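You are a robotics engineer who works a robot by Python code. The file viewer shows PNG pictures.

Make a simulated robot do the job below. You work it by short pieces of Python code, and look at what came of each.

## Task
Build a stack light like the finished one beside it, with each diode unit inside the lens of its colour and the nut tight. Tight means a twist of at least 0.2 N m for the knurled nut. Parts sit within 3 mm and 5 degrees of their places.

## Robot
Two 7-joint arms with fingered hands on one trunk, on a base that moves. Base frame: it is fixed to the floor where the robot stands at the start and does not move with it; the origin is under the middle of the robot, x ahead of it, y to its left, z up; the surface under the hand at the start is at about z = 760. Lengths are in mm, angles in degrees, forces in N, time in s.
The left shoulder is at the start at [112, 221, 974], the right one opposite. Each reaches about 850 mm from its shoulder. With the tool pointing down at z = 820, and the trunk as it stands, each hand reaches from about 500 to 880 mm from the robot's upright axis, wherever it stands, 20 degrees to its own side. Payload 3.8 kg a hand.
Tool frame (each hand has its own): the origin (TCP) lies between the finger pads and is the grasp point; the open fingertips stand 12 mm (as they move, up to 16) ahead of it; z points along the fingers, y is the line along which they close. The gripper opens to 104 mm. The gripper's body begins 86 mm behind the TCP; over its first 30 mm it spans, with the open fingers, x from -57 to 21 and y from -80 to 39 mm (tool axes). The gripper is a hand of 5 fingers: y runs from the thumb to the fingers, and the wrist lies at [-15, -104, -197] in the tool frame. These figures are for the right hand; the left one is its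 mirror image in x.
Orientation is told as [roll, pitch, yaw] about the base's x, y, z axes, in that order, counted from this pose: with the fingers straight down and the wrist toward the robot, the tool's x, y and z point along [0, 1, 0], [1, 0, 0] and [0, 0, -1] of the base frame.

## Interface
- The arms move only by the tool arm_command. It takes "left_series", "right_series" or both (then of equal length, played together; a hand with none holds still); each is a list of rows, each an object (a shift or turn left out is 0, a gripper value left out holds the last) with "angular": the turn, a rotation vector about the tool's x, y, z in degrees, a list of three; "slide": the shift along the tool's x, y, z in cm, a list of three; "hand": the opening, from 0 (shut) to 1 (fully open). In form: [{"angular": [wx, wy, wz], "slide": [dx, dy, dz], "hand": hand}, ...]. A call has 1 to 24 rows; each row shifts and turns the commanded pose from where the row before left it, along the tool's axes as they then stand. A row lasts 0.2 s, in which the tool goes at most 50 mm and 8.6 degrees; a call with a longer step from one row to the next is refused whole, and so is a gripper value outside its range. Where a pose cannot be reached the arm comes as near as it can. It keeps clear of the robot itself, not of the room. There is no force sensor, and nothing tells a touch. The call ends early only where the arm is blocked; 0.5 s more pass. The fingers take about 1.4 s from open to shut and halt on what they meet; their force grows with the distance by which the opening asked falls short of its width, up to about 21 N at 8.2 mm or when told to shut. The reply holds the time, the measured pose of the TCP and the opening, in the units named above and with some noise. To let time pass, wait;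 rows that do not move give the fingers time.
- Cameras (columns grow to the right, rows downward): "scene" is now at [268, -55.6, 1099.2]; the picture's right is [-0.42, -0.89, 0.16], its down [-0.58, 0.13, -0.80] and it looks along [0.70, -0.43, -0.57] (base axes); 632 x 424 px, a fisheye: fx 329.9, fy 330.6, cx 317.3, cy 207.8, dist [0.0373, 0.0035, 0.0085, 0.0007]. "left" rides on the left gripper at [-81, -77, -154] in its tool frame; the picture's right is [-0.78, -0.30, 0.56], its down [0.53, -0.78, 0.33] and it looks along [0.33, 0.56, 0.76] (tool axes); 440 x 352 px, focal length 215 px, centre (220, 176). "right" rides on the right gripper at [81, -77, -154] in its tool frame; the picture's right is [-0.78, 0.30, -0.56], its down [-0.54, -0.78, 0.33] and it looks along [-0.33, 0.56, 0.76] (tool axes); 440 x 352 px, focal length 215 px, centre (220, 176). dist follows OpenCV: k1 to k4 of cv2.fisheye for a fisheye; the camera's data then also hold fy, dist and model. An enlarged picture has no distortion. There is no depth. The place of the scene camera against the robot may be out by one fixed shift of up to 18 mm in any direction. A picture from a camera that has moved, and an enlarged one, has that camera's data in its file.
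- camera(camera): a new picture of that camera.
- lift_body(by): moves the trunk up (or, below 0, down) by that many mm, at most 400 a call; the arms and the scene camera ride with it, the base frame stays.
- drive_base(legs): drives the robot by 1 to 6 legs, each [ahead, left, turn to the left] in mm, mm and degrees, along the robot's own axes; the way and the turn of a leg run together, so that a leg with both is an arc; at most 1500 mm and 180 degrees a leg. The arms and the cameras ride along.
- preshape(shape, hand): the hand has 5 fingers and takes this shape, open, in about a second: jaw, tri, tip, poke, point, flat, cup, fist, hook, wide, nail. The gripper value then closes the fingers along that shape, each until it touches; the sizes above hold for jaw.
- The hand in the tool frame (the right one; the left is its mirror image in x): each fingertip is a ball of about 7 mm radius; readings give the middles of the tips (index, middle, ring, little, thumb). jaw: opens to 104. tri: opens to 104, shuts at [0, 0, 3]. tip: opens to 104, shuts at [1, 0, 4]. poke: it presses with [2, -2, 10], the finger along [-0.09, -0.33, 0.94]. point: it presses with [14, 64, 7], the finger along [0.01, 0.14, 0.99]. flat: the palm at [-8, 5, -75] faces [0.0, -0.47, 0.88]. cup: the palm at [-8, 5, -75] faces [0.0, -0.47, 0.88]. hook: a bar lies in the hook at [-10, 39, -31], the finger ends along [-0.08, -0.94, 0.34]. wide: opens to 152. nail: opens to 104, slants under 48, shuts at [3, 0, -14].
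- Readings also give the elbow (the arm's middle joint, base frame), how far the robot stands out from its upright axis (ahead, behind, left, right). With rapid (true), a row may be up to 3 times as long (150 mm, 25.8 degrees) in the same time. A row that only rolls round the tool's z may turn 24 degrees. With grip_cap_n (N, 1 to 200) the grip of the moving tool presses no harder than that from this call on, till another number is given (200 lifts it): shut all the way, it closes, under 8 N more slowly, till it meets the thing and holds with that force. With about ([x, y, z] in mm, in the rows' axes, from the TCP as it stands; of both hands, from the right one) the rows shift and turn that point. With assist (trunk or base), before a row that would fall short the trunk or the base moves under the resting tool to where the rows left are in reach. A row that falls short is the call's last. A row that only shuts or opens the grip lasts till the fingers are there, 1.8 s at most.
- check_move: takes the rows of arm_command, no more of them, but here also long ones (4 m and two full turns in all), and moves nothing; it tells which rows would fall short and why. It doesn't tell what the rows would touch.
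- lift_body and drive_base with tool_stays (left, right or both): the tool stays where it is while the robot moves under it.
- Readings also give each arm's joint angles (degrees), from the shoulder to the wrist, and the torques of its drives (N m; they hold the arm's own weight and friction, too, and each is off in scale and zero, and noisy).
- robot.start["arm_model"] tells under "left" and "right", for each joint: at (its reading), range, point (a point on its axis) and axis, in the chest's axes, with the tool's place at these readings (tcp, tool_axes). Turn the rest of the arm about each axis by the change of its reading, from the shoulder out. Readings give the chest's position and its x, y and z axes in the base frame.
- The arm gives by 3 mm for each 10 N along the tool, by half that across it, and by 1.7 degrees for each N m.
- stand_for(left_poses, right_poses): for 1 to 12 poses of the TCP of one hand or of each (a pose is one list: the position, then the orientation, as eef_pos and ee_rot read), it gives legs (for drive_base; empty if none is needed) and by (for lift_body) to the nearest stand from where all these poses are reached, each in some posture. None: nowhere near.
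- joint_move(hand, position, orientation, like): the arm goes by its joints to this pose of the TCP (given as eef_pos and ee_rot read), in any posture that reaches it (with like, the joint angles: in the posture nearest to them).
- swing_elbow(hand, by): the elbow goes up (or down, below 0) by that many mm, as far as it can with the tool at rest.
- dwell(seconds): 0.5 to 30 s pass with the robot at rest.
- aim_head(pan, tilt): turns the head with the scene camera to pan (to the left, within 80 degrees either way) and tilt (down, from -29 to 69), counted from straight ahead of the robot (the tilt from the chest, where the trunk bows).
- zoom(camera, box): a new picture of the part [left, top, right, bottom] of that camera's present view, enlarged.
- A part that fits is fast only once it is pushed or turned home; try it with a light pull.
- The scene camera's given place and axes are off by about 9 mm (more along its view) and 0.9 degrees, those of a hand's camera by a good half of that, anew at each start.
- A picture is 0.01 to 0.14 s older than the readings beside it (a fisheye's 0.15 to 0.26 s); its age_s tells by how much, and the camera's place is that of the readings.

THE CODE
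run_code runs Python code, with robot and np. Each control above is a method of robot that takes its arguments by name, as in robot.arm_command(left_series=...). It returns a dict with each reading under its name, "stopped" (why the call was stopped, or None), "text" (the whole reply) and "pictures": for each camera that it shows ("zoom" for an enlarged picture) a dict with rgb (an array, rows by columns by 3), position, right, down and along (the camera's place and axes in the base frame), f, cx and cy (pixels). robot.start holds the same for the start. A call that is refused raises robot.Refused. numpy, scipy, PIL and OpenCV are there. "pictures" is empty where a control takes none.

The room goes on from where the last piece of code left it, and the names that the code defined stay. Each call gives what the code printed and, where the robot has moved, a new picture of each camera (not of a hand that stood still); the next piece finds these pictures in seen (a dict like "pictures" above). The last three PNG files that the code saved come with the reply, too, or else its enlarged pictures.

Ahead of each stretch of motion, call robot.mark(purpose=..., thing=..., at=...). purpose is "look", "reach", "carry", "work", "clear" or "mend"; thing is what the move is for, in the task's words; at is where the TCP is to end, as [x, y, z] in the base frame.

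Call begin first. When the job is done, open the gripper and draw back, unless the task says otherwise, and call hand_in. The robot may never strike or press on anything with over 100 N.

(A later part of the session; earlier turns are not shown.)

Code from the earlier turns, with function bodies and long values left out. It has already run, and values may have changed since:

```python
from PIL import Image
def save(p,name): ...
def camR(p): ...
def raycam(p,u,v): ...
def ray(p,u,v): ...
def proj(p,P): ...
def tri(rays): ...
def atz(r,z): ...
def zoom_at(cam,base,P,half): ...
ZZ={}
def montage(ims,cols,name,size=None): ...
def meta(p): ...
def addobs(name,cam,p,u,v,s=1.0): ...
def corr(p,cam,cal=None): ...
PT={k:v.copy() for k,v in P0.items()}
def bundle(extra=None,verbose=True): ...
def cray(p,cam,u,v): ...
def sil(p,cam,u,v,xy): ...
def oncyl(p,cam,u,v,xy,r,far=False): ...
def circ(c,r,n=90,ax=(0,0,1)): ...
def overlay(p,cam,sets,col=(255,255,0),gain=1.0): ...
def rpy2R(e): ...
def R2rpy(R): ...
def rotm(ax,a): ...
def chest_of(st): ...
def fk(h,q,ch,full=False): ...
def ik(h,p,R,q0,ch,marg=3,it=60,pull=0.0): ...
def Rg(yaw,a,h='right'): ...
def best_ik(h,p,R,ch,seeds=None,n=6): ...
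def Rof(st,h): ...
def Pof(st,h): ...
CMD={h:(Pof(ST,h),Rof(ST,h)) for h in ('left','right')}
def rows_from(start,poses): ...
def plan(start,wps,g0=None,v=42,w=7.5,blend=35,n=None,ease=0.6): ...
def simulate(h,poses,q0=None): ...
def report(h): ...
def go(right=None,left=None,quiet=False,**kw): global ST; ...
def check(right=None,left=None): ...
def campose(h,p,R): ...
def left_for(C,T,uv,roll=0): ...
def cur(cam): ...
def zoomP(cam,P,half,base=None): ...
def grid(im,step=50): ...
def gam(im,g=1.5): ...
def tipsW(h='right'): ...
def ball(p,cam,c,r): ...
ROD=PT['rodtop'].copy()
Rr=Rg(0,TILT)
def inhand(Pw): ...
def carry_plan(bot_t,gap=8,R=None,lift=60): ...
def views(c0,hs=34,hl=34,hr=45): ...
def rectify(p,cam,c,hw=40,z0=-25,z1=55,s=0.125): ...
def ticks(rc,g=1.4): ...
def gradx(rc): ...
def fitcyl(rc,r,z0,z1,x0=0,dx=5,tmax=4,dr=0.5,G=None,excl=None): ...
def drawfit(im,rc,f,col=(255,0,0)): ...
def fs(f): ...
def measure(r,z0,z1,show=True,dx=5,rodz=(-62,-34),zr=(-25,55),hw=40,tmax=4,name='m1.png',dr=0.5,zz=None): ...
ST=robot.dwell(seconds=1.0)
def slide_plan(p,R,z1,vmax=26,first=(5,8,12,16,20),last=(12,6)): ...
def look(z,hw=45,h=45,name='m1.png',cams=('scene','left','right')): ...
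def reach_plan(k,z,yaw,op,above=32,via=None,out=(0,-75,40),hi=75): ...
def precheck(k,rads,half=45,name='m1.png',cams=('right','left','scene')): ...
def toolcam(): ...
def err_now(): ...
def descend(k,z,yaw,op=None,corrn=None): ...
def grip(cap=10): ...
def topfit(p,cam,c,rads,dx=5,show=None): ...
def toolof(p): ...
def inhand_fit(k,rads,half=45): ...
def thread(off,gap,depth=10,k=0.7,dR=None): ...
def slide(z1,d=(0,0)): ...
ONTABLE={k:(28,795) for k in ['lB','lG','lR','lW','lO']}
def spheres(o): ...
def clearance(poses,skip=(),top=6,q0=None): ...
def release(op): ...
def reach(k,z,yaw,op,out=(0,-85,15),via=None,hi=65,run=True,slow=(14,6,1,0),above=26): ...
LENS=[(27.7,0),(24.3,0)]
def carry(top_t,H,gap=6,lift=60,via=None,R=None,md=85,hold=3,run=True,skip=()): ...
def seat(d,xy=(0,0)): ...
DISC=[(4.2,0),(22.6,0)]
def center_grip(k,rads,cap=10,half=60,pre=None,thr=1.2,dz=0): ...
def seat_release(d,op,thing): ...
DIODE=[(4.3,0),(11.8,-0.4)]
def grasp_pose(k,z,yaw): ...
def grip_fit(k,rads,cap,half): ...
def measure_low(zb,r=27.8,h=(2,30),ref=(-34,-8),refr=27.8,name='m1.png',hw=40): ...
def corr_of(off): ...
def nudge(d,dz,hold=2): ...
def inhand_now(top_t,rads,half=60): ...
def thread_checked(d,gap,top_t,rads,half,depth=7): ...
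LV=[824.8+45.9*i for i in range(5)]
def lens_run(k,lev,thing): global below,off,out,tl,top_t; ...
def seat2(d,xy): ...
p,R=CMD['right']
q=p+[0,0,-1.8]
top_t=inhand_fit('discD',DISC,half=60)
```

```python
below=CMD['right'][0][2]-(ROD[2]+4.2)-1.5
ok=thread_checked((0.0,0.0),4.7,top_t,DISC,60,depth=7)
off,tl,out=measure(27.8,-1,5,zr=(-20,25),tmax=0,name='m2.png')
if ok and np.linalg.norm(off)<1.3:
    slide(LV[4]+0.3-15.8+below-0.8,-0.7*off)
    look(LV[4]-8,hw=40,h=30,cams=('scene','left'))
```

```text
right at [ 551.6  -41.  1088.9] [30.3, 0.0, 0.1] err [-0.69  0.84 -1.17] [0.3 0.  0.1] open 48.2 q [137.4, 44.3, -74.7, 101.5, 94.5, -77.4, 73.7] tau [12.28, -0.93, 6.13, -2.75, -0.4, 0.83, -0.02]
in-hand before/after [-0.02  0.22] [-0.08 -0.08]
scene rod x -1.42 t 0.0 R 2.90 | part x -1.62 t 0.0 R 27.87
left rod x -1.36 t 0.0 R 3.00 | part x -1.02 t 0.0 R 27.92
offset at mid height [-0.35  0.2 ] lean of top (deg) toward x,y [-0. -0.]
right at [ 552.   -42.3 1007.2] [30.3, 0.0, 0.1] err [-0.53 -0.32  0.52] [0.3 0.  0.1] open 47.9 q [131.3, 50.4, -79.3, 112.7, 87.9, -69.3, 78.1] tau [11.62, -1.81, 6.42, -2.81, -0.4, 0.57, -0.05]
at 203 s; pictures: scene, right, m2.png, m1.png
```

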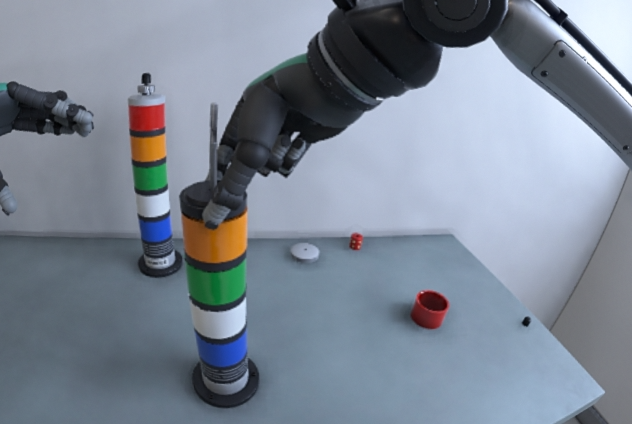

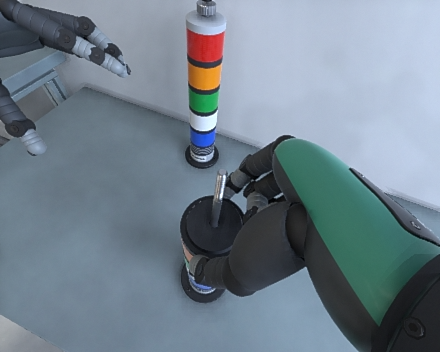

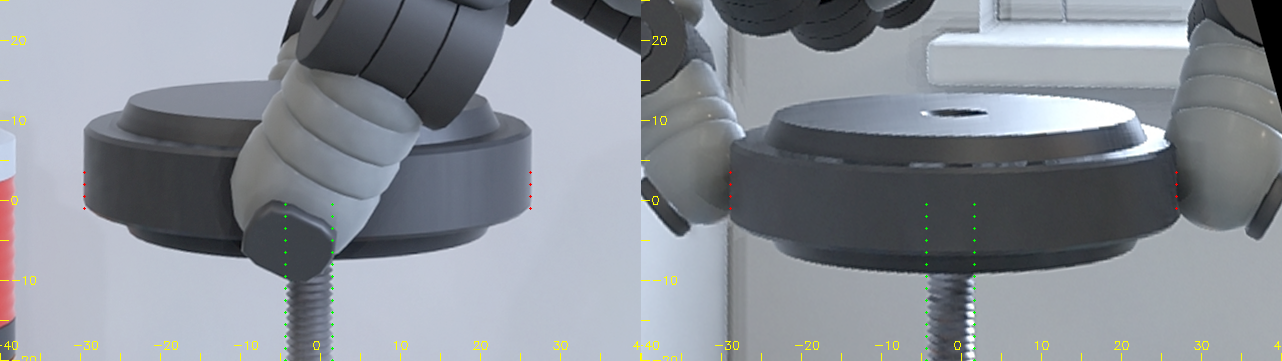

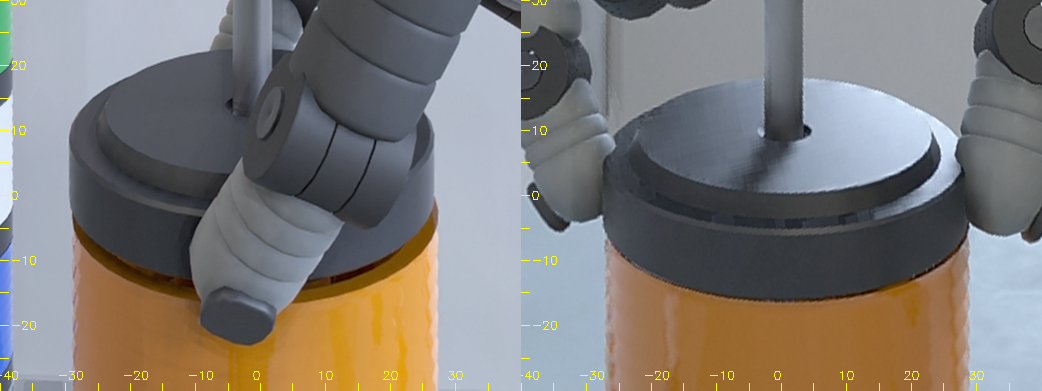

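```python
seat_release(0,0.70,'separator disc')
STACK=[(41,766),(28,LV[4])]
robot.mark(purpose='reach',thing='red diode unit',at=[823,-329,780])
BIAS=np.array([1.0,0.8,-0.5])
pr=reach('dR',777,-68,0.38,out=(10,-85,0),hi=70)
precheck('dR',DIODE,cams=('right','left'))
look(LV[4]-8,hw=40,h=30,name='m2.png',cams=('scene','left'))
```

```text
18 rows, ik 0.0; stack-thumb 2@0; dR-thumb 5@15; dR-idx 7@16; table-thumb 10@17; table-idx 10@17; dR-curl 14@17
right at [ 823.6 -329.   780.2] [30.3, 0.0, -67.9] err [-0.15  0.51  0.24] [ 0.11 -0.28  0.1 ] open 41.8 q [109.8, 35.9, -94.0, 57.5, 49.3, -62.6, 112.3] tau [17.77, 0.51, 5.42, -0.02, -0.7, 0.24, 0.04]
err cam [-0.1  -0.01  0.4 ] err reading [-0.15  0.51  0.24]
at 208 s; pictures: scene, right, m1.png, m2.png
```

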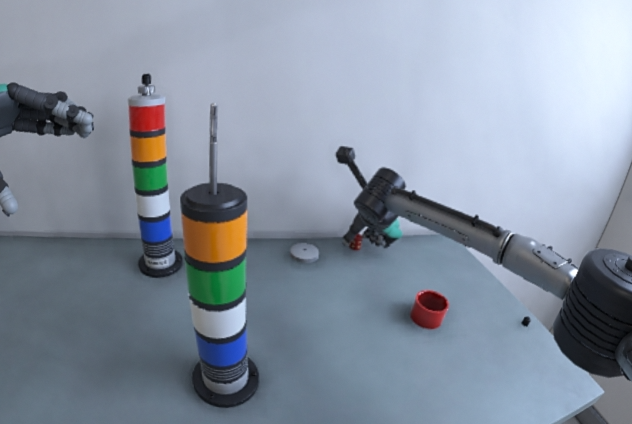

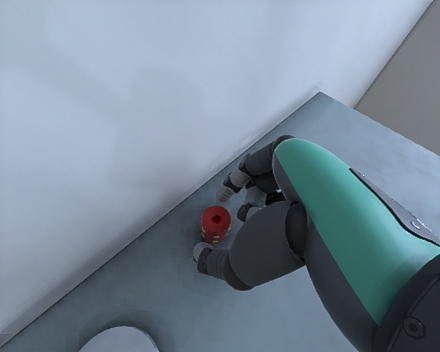

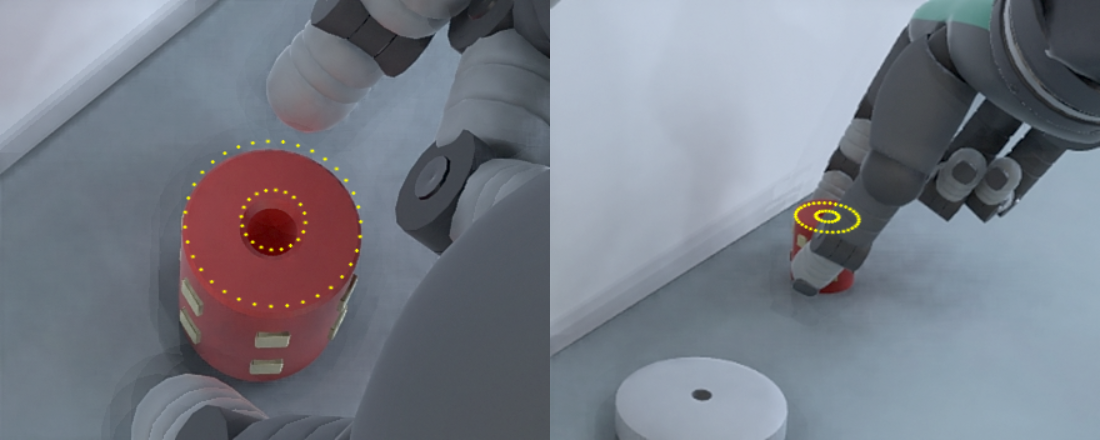

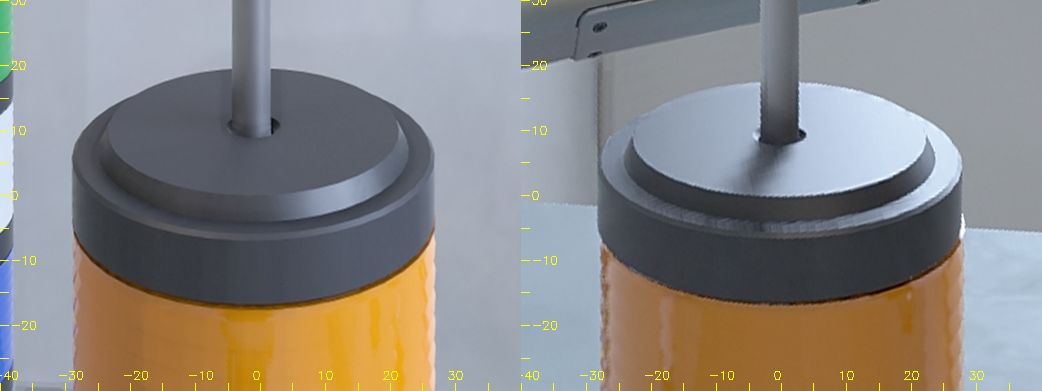

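```python
top_t=grip_fit('dR',DIODE,8,45)
robot.mark(purpose='carry',thing='red diode unit',at=[549,-42,1030])
pr=carry(top_t,27.8,gap=5.5,md=85)
off,tl,out=measure(11.9,10,31,hw=25,zr=(-10,40),zz={'left':(9,13)},tmax=0)
```

```text
right at [ 823.3 -329.1  780.3] [30.3, 0.0, -67.9] err [-0.45  0.41  0.34] [ 0.11 -0.28  0.1 ] open 20.9 q [109.8, 35.9, -94.0, 57.6, 49.3, -62.7, 112.3] tau [18.13, 0.33, 5.36, -0.41, -0.61, 0.31, -0.03]
[[0.1, 18.0, 3.6], [-9.6, -4.7, -52.7], [-25.1, -6.9, -59.5], [-36.1, -6.6, -66.0], [0.4, -15.6, 2.9]]
moved [ 0.04 -2.72  0.  ]
in hand [1.9  0.2  5.34]
18 rows, ik 0.0; rod-idx 17@14; rod-thumb 17@14; table-thumb 19@0; table-idx 19@0; wall-idx 24@0; wall-thumb 31@0
part-rod 5.5
right at [ 545.3  -39.1 1108.8] [30.0, -0.1, -0.2] err [-0.4   1.8  -0.65] [-0.  -0.1 -0.2] open 22.5 q [139.2, 42.3, -72.2, 98.9, 95.3, -81.0, 73.7] tau [12.14, -1.56, 5.7, -2.8, -0.36, 0.77, -0.03]
scene rod x -1.36 t 0.0 R 2.90 | part x -1.74 t 0.0 R 11.96
left rod x -0.40 t 0.0 R 3.00 | part x 0.96 t 0.0 R 12.01
offset at mid height [-1.39  0.39] lean of top (deg) toward x,y [-0. -0.]
at 214 s; pictures: scene, right, m0.png, m1.png
```

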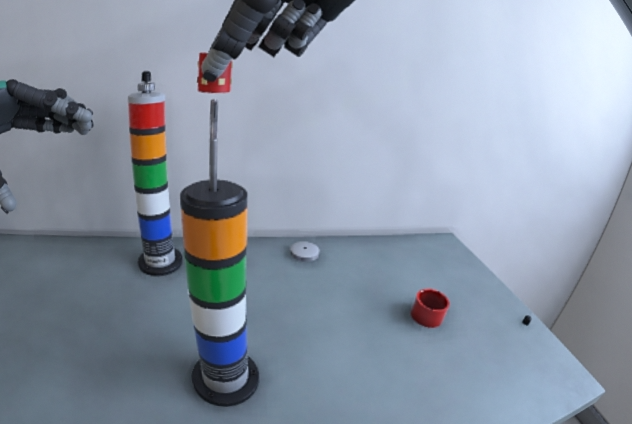

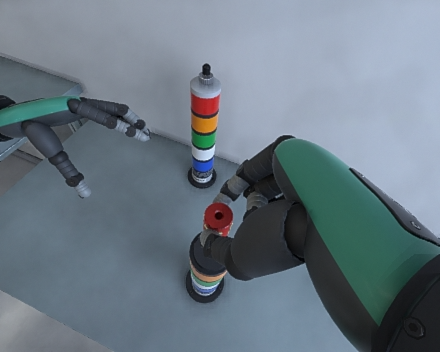

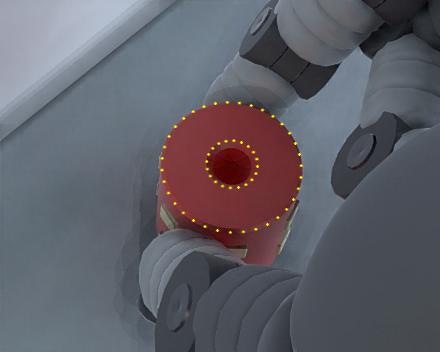

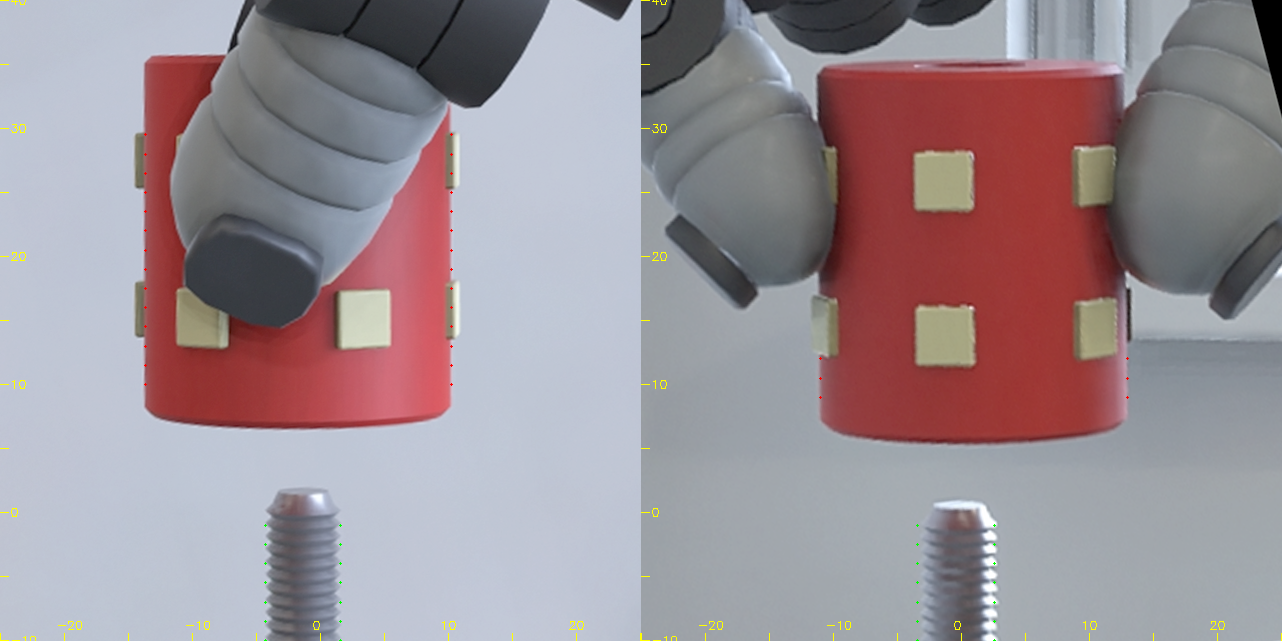

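```python
below=CMD['right'][0][2]-(ROD[2]+5.7)-0.8
ok=thread_checked((1.3,0.0),5.7,top_t,DIODE,45)
off,tl,out=measure(11.9,-3,15,hw=25,zr=(-15,25),zz={'left':(-4,1)},tmax=0,name='m2.png')
if ok and np.linalg.norm(off)<1.3:
    slide(LV[4]+0.5+below-0.3,-0.7*off)
    look(LV[4]+14,hw=35,h=30,cams=('scene','left'))
```

```text
right at [ 547.2  -40.9 1097.8] [30.0, -0.1, -0.2] err [ 0.2  -0.    1.05] [-0.  -0.1 -0.2] open 21.0 q [137.8, 43.6, -72.4, 100.9, 94.5, -79.9, 74.2] tau [12.16, -0.88, 6.03, -2.72, -0.42, 0.77, 0.01]
in-hand before/after [-0.5  -0.56] [-0.74 -0.32]
scene rod x -1.24 t 0.0 R 2.95 | part x -0.66 t 0.0 R 11.86
left rod x -0.28 t 0.0 R 3.00 | part x -0.30 t 0.0 R 11.91
offset at mid height [ 0.06 -0.58] lean of top (deg) toward x,y [-0. -0.]
right at [ 546.7  -40.  1029.7] [30.1, -0.1, -0.1] err [-0.26  0.49 -0.36] [ 0.1 -0.1 -0.1] open 20.8 q [130.9, 48.8, -75.1, 111.2, 88.7, -73.3, 78.1] tau [10.63, -1.18, 5.0, -2.0, -0.28, 0.29, -0.08]
at 217 s; pictures: scene, right, m2.png, m1.png
```

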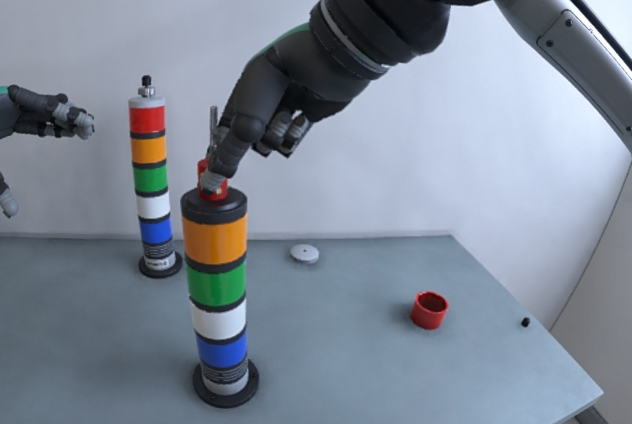

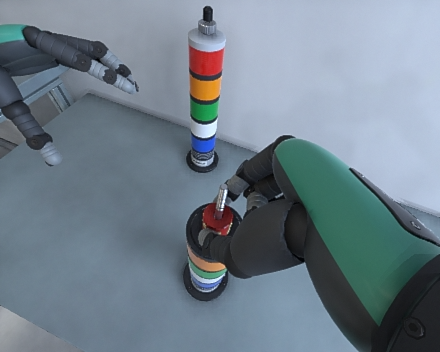

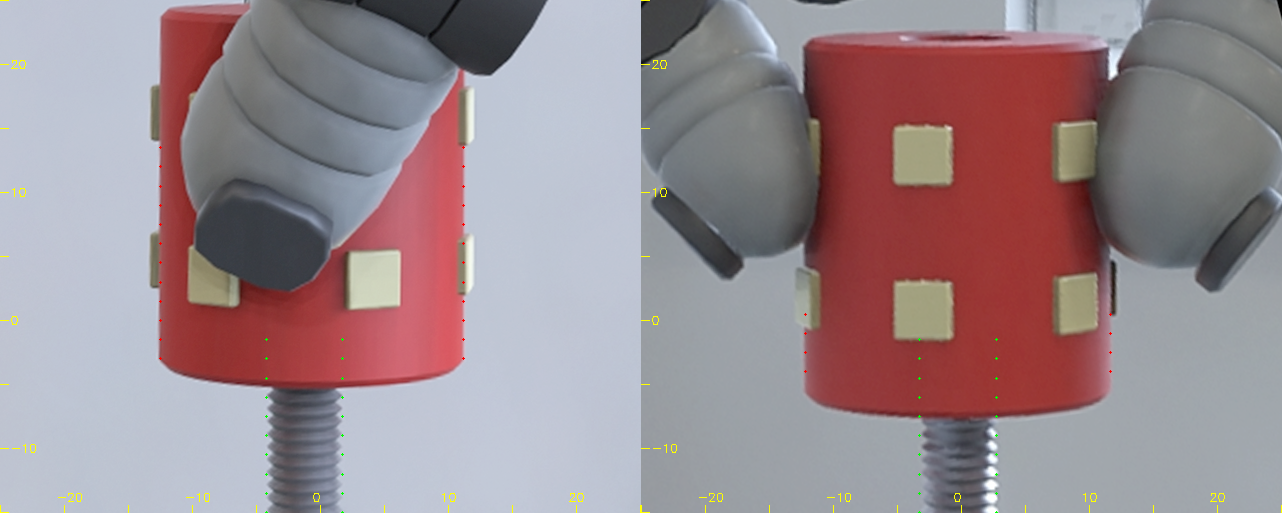

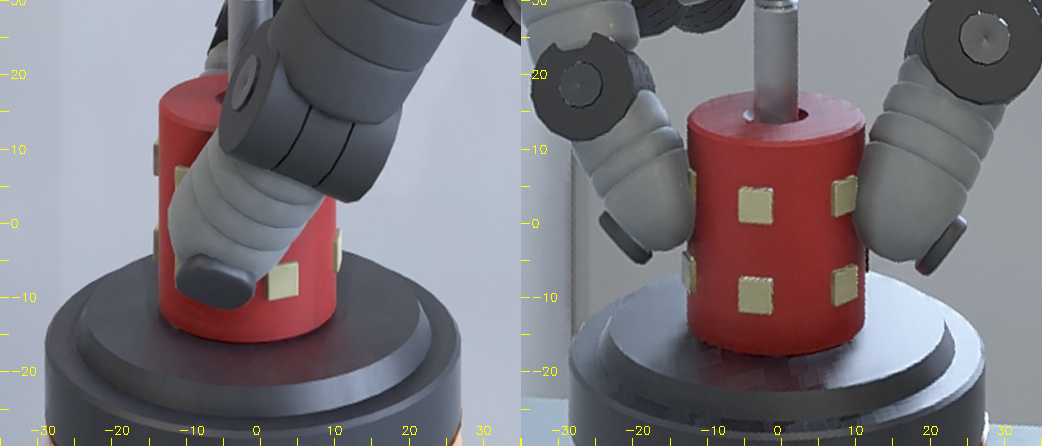

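```python
seat_release(0,0.40,'red diode unit')
STACK=[(41,766),(28,LV[4]),(13,LV[4]+28)]
robot.mark(purpose='reach',thing='red lens',at=[600,-368,786])
pr=reach('lR',783,-12,0.72,out=(0,-85,0),hi=70)
precheck('lR',LENS,half=60,cams=('right','scene'))
```

```text
16 rows, ik 0.0; lR-curl 5@15; lR-thumb 7@13; stack-idx 8@0; stack-thumb 8@0; lR-idx 11@13; table-thumb 16@15
right at [ 600.1 -367.9  785.7] [30.0, 0.0, -12.1] err [-0.31  0.04 -0.26] [ 0.  -0.  -0.1] open 76.8 q [97.5, 87.8, -81.2, 102.8, 95.8, -39.9, 33.8] tau [8.73, 2.39, 7.72, 0.01, 0.02, 0.92, 0.04]
err cam [-1.65 -1.28  0.89] err reading [-0.31  0.04 -0.26]
at 222 s; pictures: scene, right, m1.png
```

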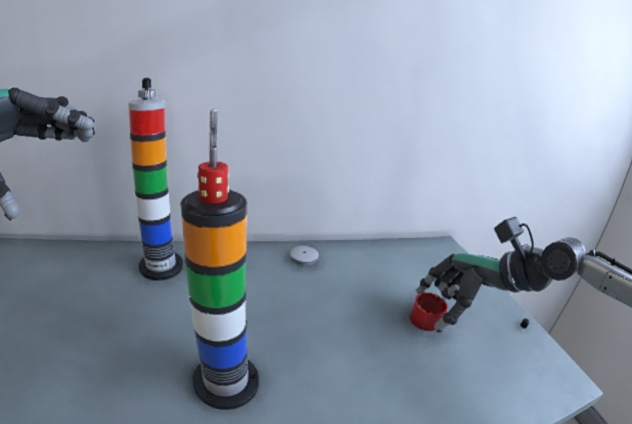

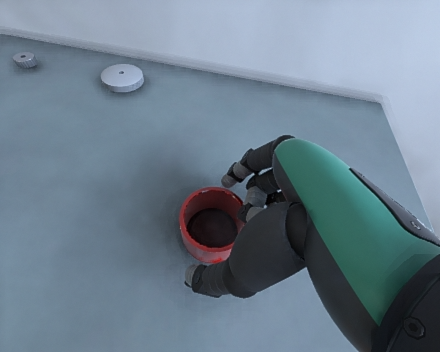

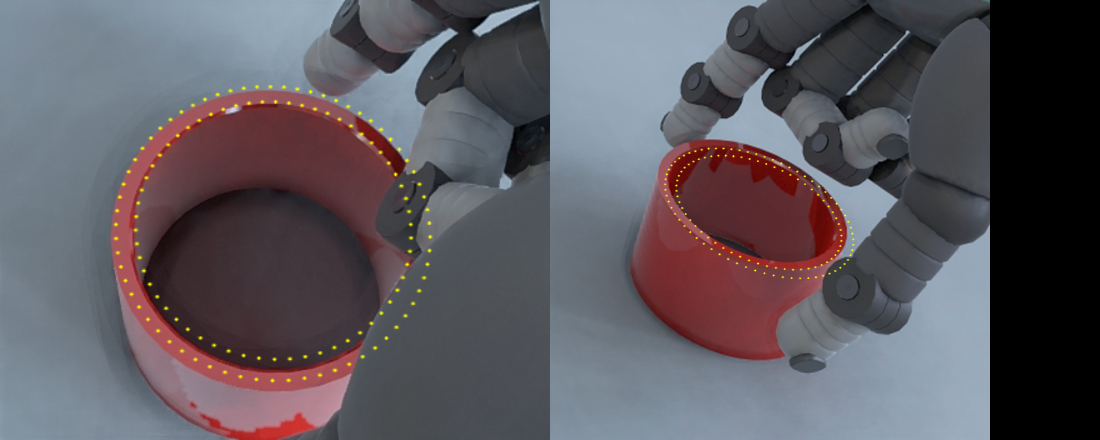

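```python
d=list(measure.__defaults__);d[2]=(-41,-32);measure.__defaults__=tuple(d)
LV[4]+=0.4
lens_run('lR',4,'red lens')
```

```text
right at [ 600.1 -367.9  785.8] [30.0, 0.0, -12.1] err [-0.31  0.04 -0.16] [ 0.  -0.  -0.1] open 50.7 q [97.5, 87.8, -81.2, 102.8, 95.7, -39.9, 33.8] tau [9.23, 2.41, 7.56, 0.08, 0.05, 0.92, 0.02]
[[0.3, 33.5, 3.9], [-8.0, -2.3, -53.1], [-24.5, -6.8, -60.1], [-35.4, -6.7, -65.7], [0.3, -31.0, 2.9]]
moved [ 2.26 -0.86  0.  ]
in hand [1.95 2.16 7.35]
15 rows, ik 0.0; table-thumb 25@0; table-idx 25@0; rod-idx 26@13; rod-thumb 26@13; table-curl 43@0; rod-curl 56@13
part-rod 8.0
right at [ 545.2  -40.6 1117.9] [30.2, 0.0, -0.1] err [-0.45  2.26 -0.54] [ 0.2 -0.  -0.1] open 49.6 q [134.1, 40.6, -65.3, 97.8, 92.0, -85.1, 73.3] tau [12.3, -0.28, 5.69, -2.49, -0.37, 0.83, -0.01]
scene rod x -2.14 t 0.0 R 2.95 | part x -2.46 t 0.8 R 27.52
left rod x -0.70 t 0.0 R 2.80 | part x -0.84 t 0.0 R 27.72
offset at mid height [0.12 0.32] lean of top (deg) toward x,y [ 0.05 -0.8 ]
right at [ 545.5  -40.7 1038.4] [30.3, 0.0, -0.1] err [-0.14  1.66 -1.65] [ 0.3 -0.  -0.1] open 49.5 q [124.0, 47.2, -67.3, 110.6, 85.8, -77.8, 77.4] tau [12.89, -0.75, 6.61, -2.51, -0.41, 0.72, -0.04]
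scene ref x -0.88 t 0.0 R 27.87 | part x -1.64 t 0.0 R 27.97
left ref x -0.64 t 0.0 R 27.67 | part x -0.56 t 0.0 R 27.87
offset [-0.13  0.76]
at 230 s; pictures: scene, right, m0.png, m2.png, m1.png
```

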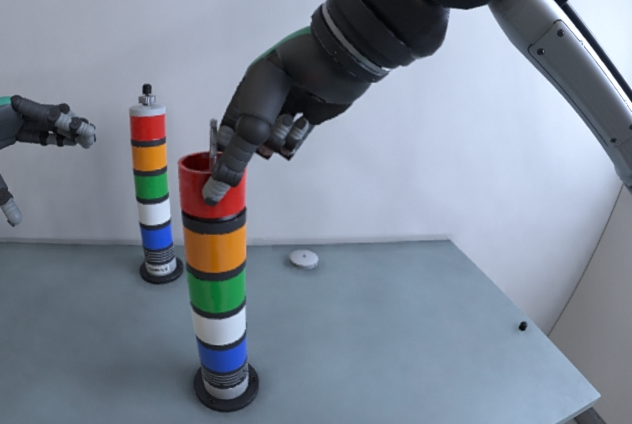

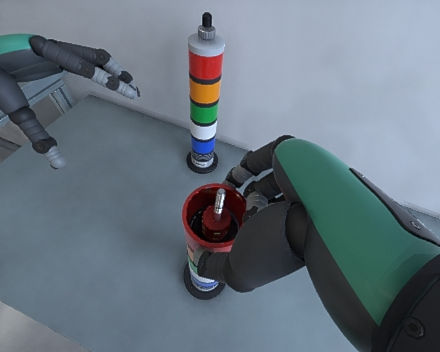

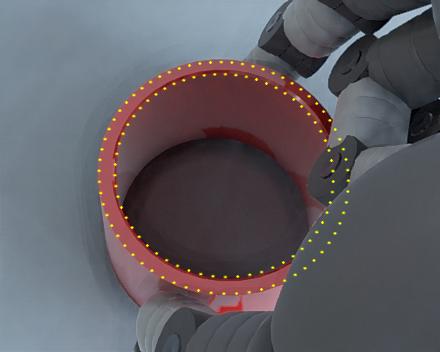

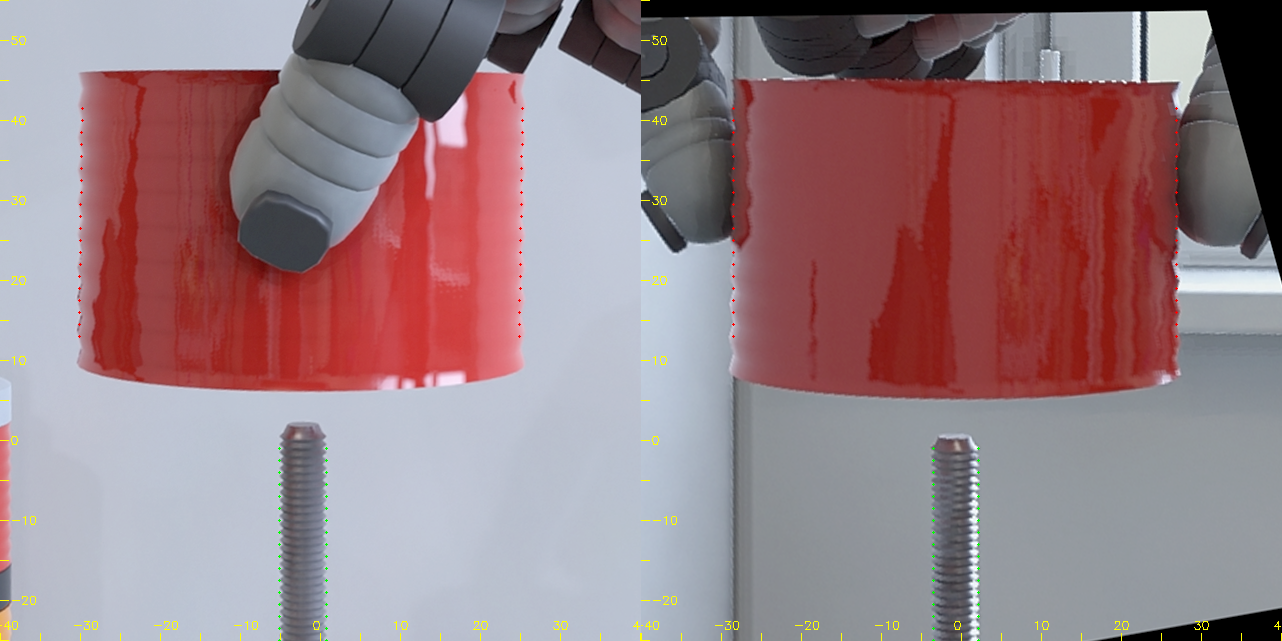

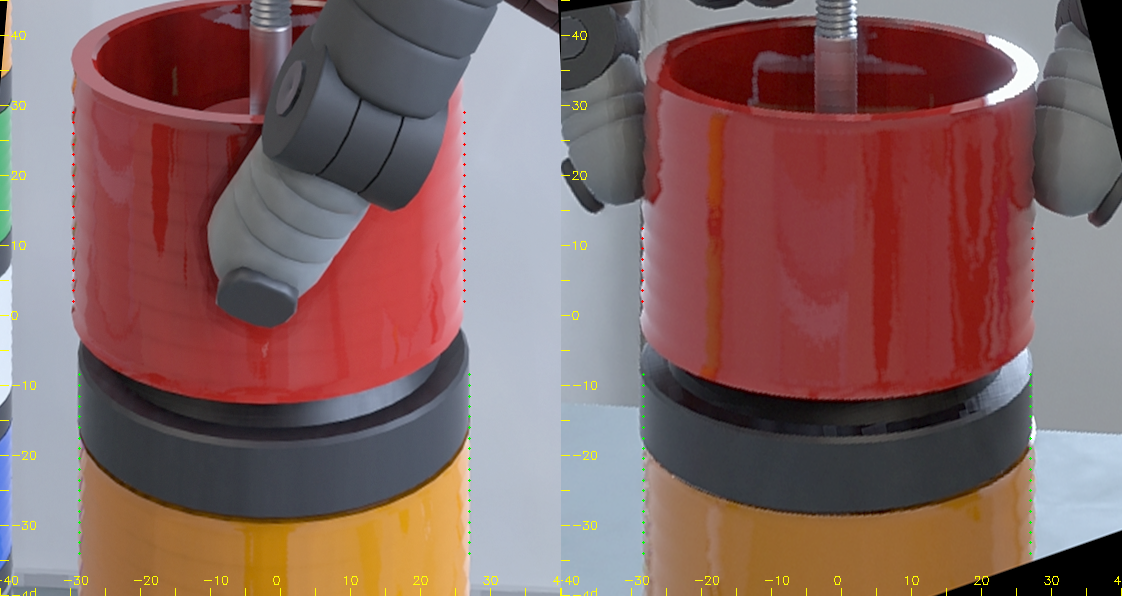

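```python
seat2(5.7,(0.0,-0.6))
seat_release(0,0.70,'red lens')
STACK=[(41,766),(28,LV[4]+33)]
robot.mark(purpose='reach',thing='grey cap',at=[807,-214,773])
pr=reach('cap',769.7,-52,0.72,out=(3,-85,0),hi=70)
CAP=[(3.15,0),(27.8,-3.0)]
precheck('cap',CAP,half=60,cams=('right','left'))
look(LV[4]+18,hw=40,h=45,name='m2.png',cams=('scene','left'))
```

```text
right at [ 546.2  -43.3 1033.5] [30.3, 0.0, -0.1] err [ 0.56 -0.34 -0.85] [ 0.3 -0.  -0.1] open 49.5 q [123.4, 47.9, -67.4, 111.4, 85.4, -77.3, 77.5] tau [12.1, -0.42, 6.58, -1.81, -0.42, 0.76, -0.01]
17 rows, ik 0.0; table-thumb 3@16; table-idx 3@16; cap-thumb 7@15; stack-idx 8@0; stack-curl 9@0; stack-thumb 10@0
right at [ 806.  -215.7  772.7] [29.8, 0.1, -52.2] err [-1.13 -1.71  0.04] [-0.04  0.22 -0.2 ] open 74.6 q [104.6, 34.8, -85.2, 69.7, 44.2, -63.7, 107.2] tau [17.12, 0.27, 6.41, 1.24, -0.6, 0.41, 0.02]
err cam [-1.43 -0.65  0.32] err reading [-1.13 -1.71  0.04]
at 236 s; pictures: scene, right, m1.png, m2.png
```

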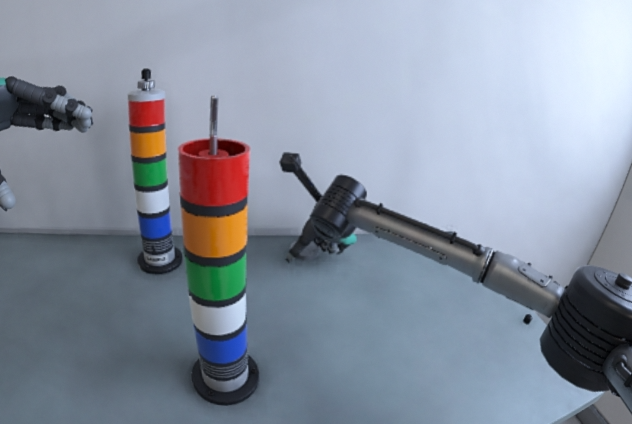

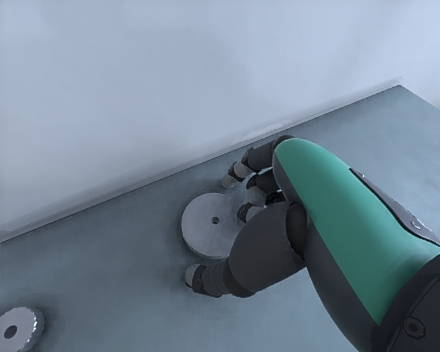

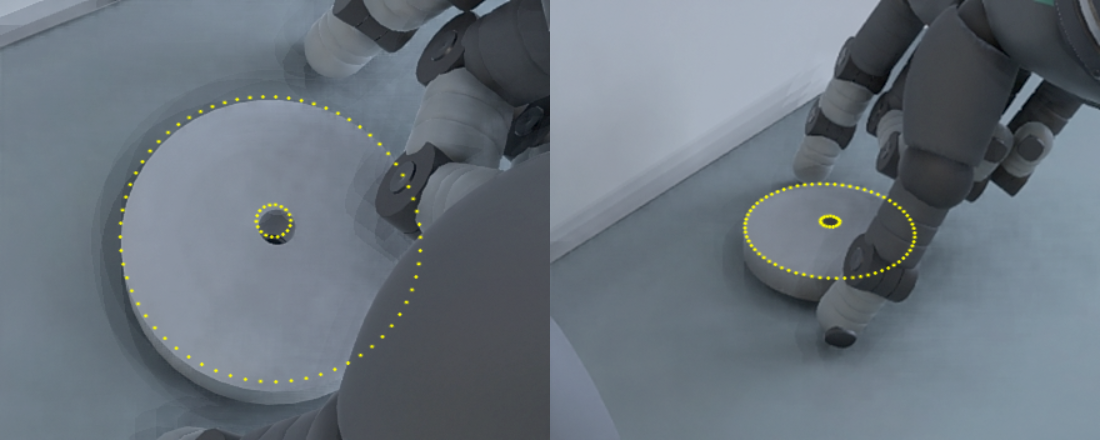

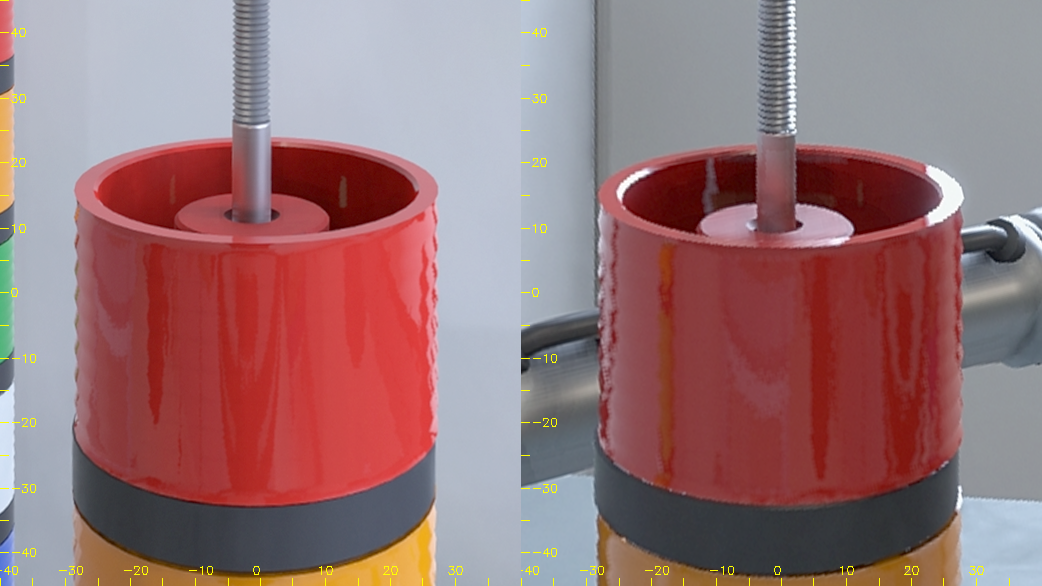

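```python
top_t=grip_fit('cap',CAP,10,60)
robot.mark(purpose='carry',thing='grey cap',at=[549,-42,1054])
d=list(measure.__defaults__);d[2]=(-37,-31);measure.__defaults__=tuple(d)
pr=carry(top_t,14.7,gap=6,md=95)
off,tl,out=measure(27.9,11,17,zr=(-15,35),tmax=0)
```

```text
right at [ 805.8 -215.5  772.7] [29.8, 0.2, -52.2] err [-1.33 -1.51  0.04] [ 0.03  0.28 -0.2 ] open 49.3 q [104.6, 34.8, -85.1, 69.7, 44.3, -63.7, 107.2] tau [17.64, 0.5, 6.03, 0.69, -0.69, 0.34, 0.02]
[[0.6, 29.1, 4.6], [-7.7, -2.3, -53.4], [-25.7, -7.2, -61.1], [-36.2, -7.7, -66.6], [-0.3, -36.2, 2.4]]
moved [-2.54  1.12  0.  ]
in hand [-2.91  0.96 -0.17]
17 rows, ik 0.0; rod-thumb 9@13; table-thumb 11@0; rod-idx 11@13; table-idx 11@0; table-curl 30@0; wall-idx 38@0
part-rod 6.0
right at [ 550.4  -42.6 1100.4] [29.9, -0.1, 0.0] err [-0.11 -0.94 -1.95] [-0.1 -0.1 -0. ] open 0.1 q [129.2, 40.2, -61.3, 99.3, 88.5, -86.4, 73.2] tau [13.14, -1.07, 5.58, -1.94, -0.39, 0.77, -0.01]
scene rod x -1.48 t 0.0 R 3.00 | part x 0.66 t 0.0 R 28.53
left rod x -0.64 t 0.0 R 3.05 | part x -1.08 t 0.0 R 27.57
offset at mid height [ 0.57 -2.14] lean of top (deg) toward x,y [-0. -0.]
at 242 s; pictures: scene, right, m0.png, m1.png
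```

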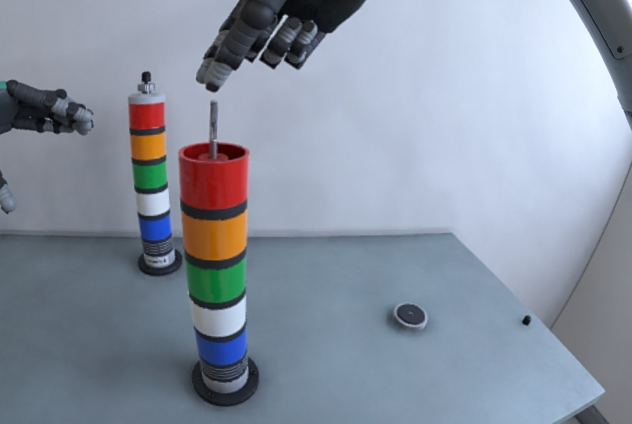

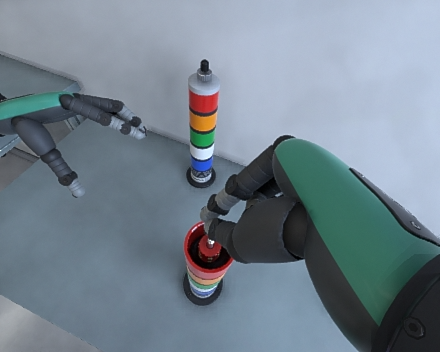

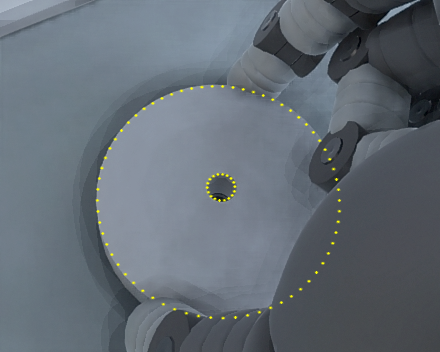

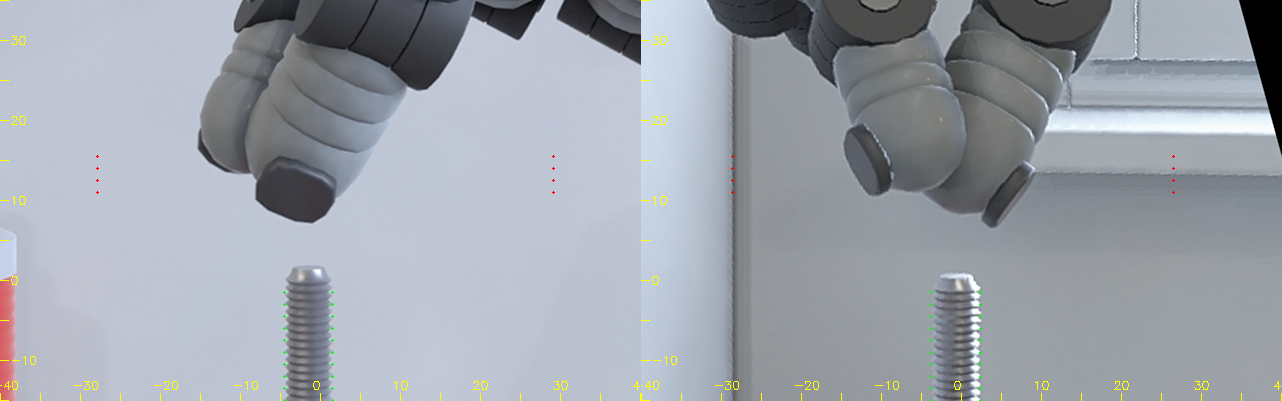

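```python
b=cur('scene');P=atz(cray(b,'scene',411,314),772);print(P)
ps=zoomP('scene',P,30,b);pl_=zoomP('left',P,30)
bl=cur('left');print(proj(corr(bl,'left'),P))
montage([gam(ps['rgb'],1.3),gam(pl_['rgb'],1.3),bl['rgb']],3,'m1.png')
# profile of the cap on the sample and on the table at the start
rc1=rectify(zoomP('scene',PT['stop']-[0,0,25],30,b),'scene',PT['stop'],hw=35,z0=-55,z1=10,s=0.11)
rc2=rectify(ZZ['cap','scene'],'scene',PT['cap'],hw=35,z0=-40,z1=25,s=0.11)
rc3=rectify(ZZ['discB','scene'],'scene',PT['discB'],hw=35,z0=-40,z1=25,s=0.11)
montage([ticks(rc1),ticks(rc2)],2,'m2.png');print(rc1['h'],rc1['D'],rc2['h'],rc2['D'])
print(ST['text'])
```

```text
[ 602.16 -330.22  772.  ]
[313.27 219.63]
30.37062714635158 517.5314351190606 323.9723952546416 546.3238287898582
time_s: 242.1
left_eef_pos: [613.6, 131.4, 1023.3]
left_ee_rot: [-47.2, -28.9, -34.5]
left_opening: 103.9
left_shape: jaw
left_fingertips: [[-5.0, 57.4, 2.7], [10.5, 59.4, 4.2], [28.2, 60.0, -0.3], [43.5, 57.5, -19.6], [-0.8, -58.7, 1.9]]
left_joint angles: [79.3, 39.2, -19.4, 86.6, 109.8, -71.9, 1.3]
left_joint torques: [10.73, 3.35, 6.5, 3.02, 0.66, 0.87, -0.09]
left_elbow: [325.7, 401.0, 875.7]
right_eef_pos: [550.4, -42.6, 1100.4]
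right_ee_rot: [29.9, -0.1, 0.0]
right_opening: 0.1
right_shape: tip
right_fingertips: [[8.6, 1.5, 4.0], [-8.5, -2.7, -55.7], [-24.9, -6.0, -63.1], [-36.0, -5.8, -67.1], [-0.2, -5.1, 2.8]]
right_joint angles: [129.2, 40.2, -61.3, 99.3, 88.5, -86.4, 73.2]
right_joint torques: [13.14, -1.07, 5.58, -1.94, -0.39, 0.77, -0.01]
right_elbow: [336.2, -392.5, 1061.3]
right joints allow a turn about the tool's z of: [100.0, -140.0]
trunk travel left (down, up): [-79.0, 377.0]
robot x, y, heading: [-0.1, -1.6, 0.2]
stands out: [697.0, 316.0, 471.0, 467.0]
chest position: [74.1, 0.2, 988.4]
chest axes: [[0.9325, 0.0, -0.3611], [0.0, 1.0, -0.0001], [0.3611, 0.0001, 0.9325]]
head pan, tilt: [-17.9, 6.0]
at 242 s; pictures: m1.png, m2.png
```

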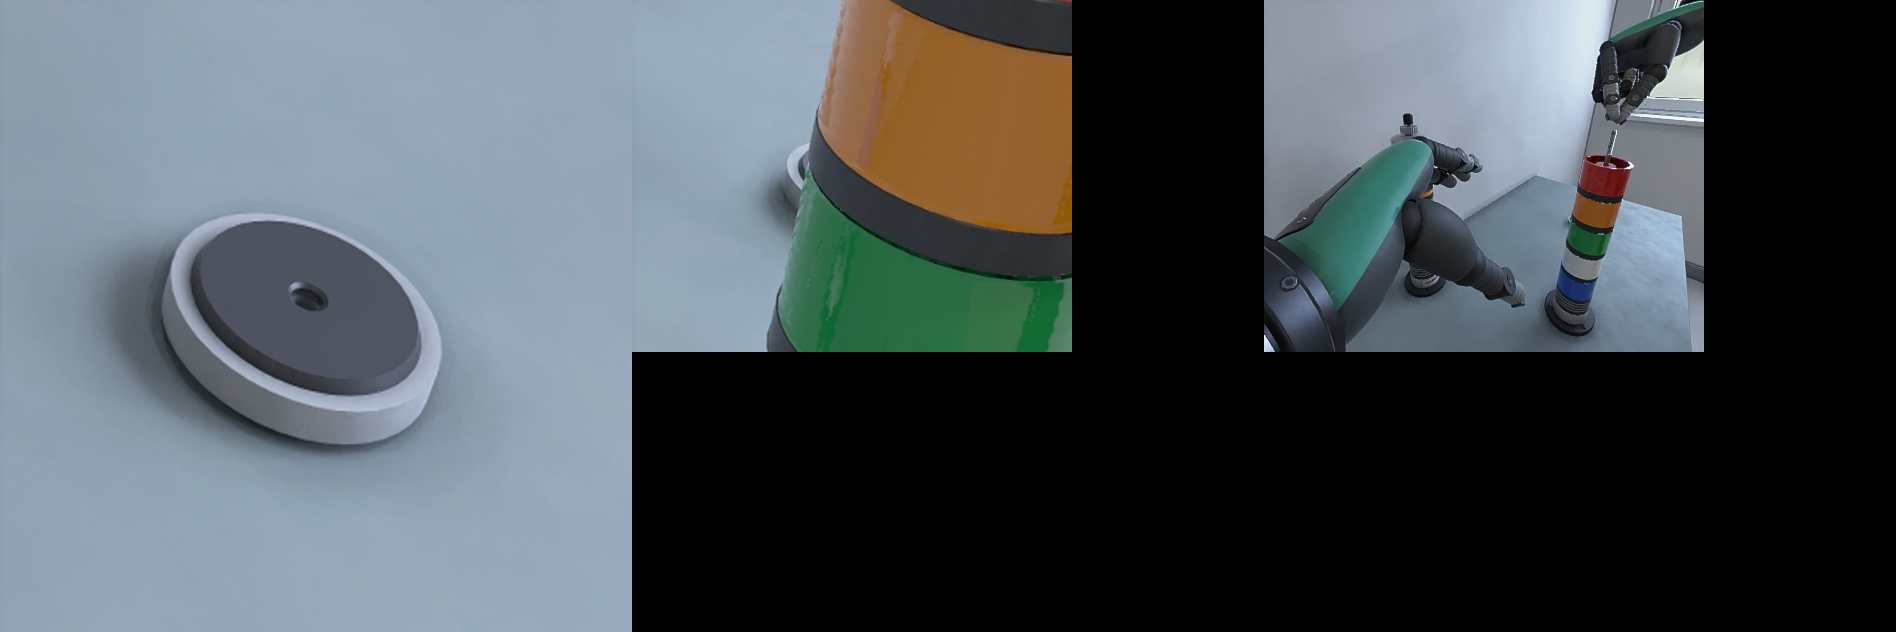

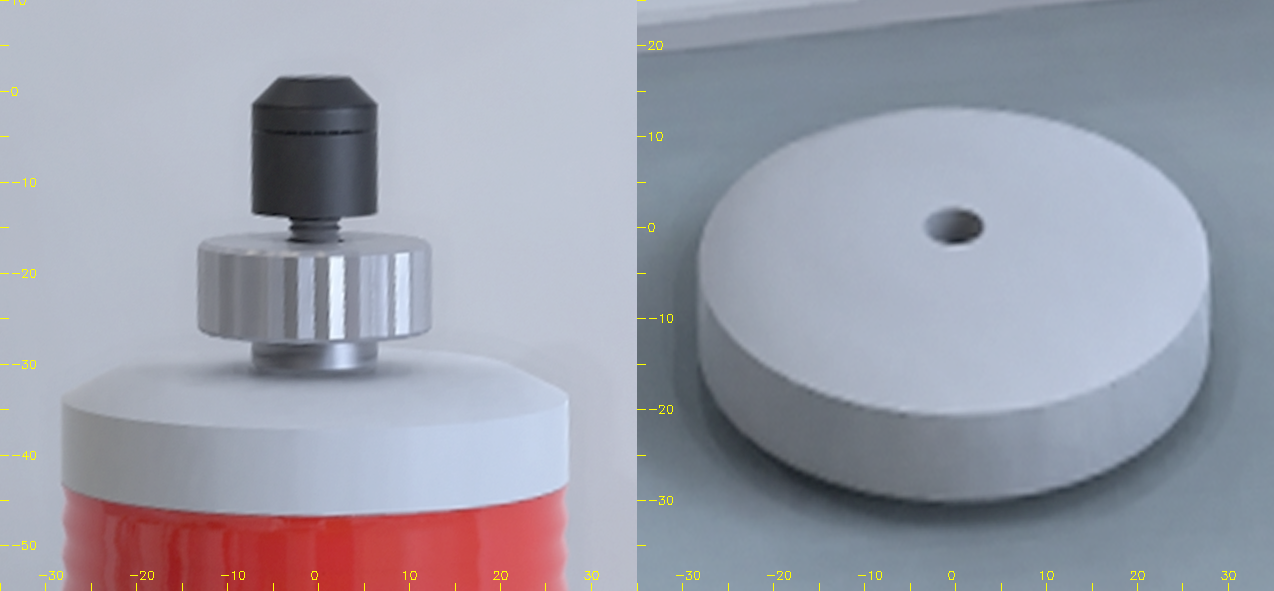

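```python
b=cur('scene');pz=robot.zoom(camera='scene',box=[180,0,380,110])['pictures']['zoom']
tp=Pof(ST,'right')
rc=rectify(pz,'scene',tp,hw=100,z0=-25,z1=75,s=0.16)
Image.fromarray(ticks(rc)).save('m1.png')
# scene camera bias near the cap, from the tip part
pt_=zoomP('scene',PT['tip'],30,b);Image.fromarray(overlay(pt_,'scene',[circ([*PT['tip'][:2],758],7,20),circ([*PT['tip'][:2],773.3],3.8,12)],gain=1.4)).save('m2.png')
C=topfit(ps,'scene',[602,-330,773.2],[(4.0,0),(22.8,0),(27.8,-2.7)],dx=9);print(C)
Image.fromarray(overlay(ps,'scene',[circ(C,4,20),circ(C,22.8),circ(C-[0,0,2.7],27.8),circ(C-[0,0,11.8],27.8)],gain=1.3)).save('m3.png')
```

```text
[ 602.48 -331.08  773.2 ]
at 242 s; pictures: m1.png, m2.png, m3.png
```

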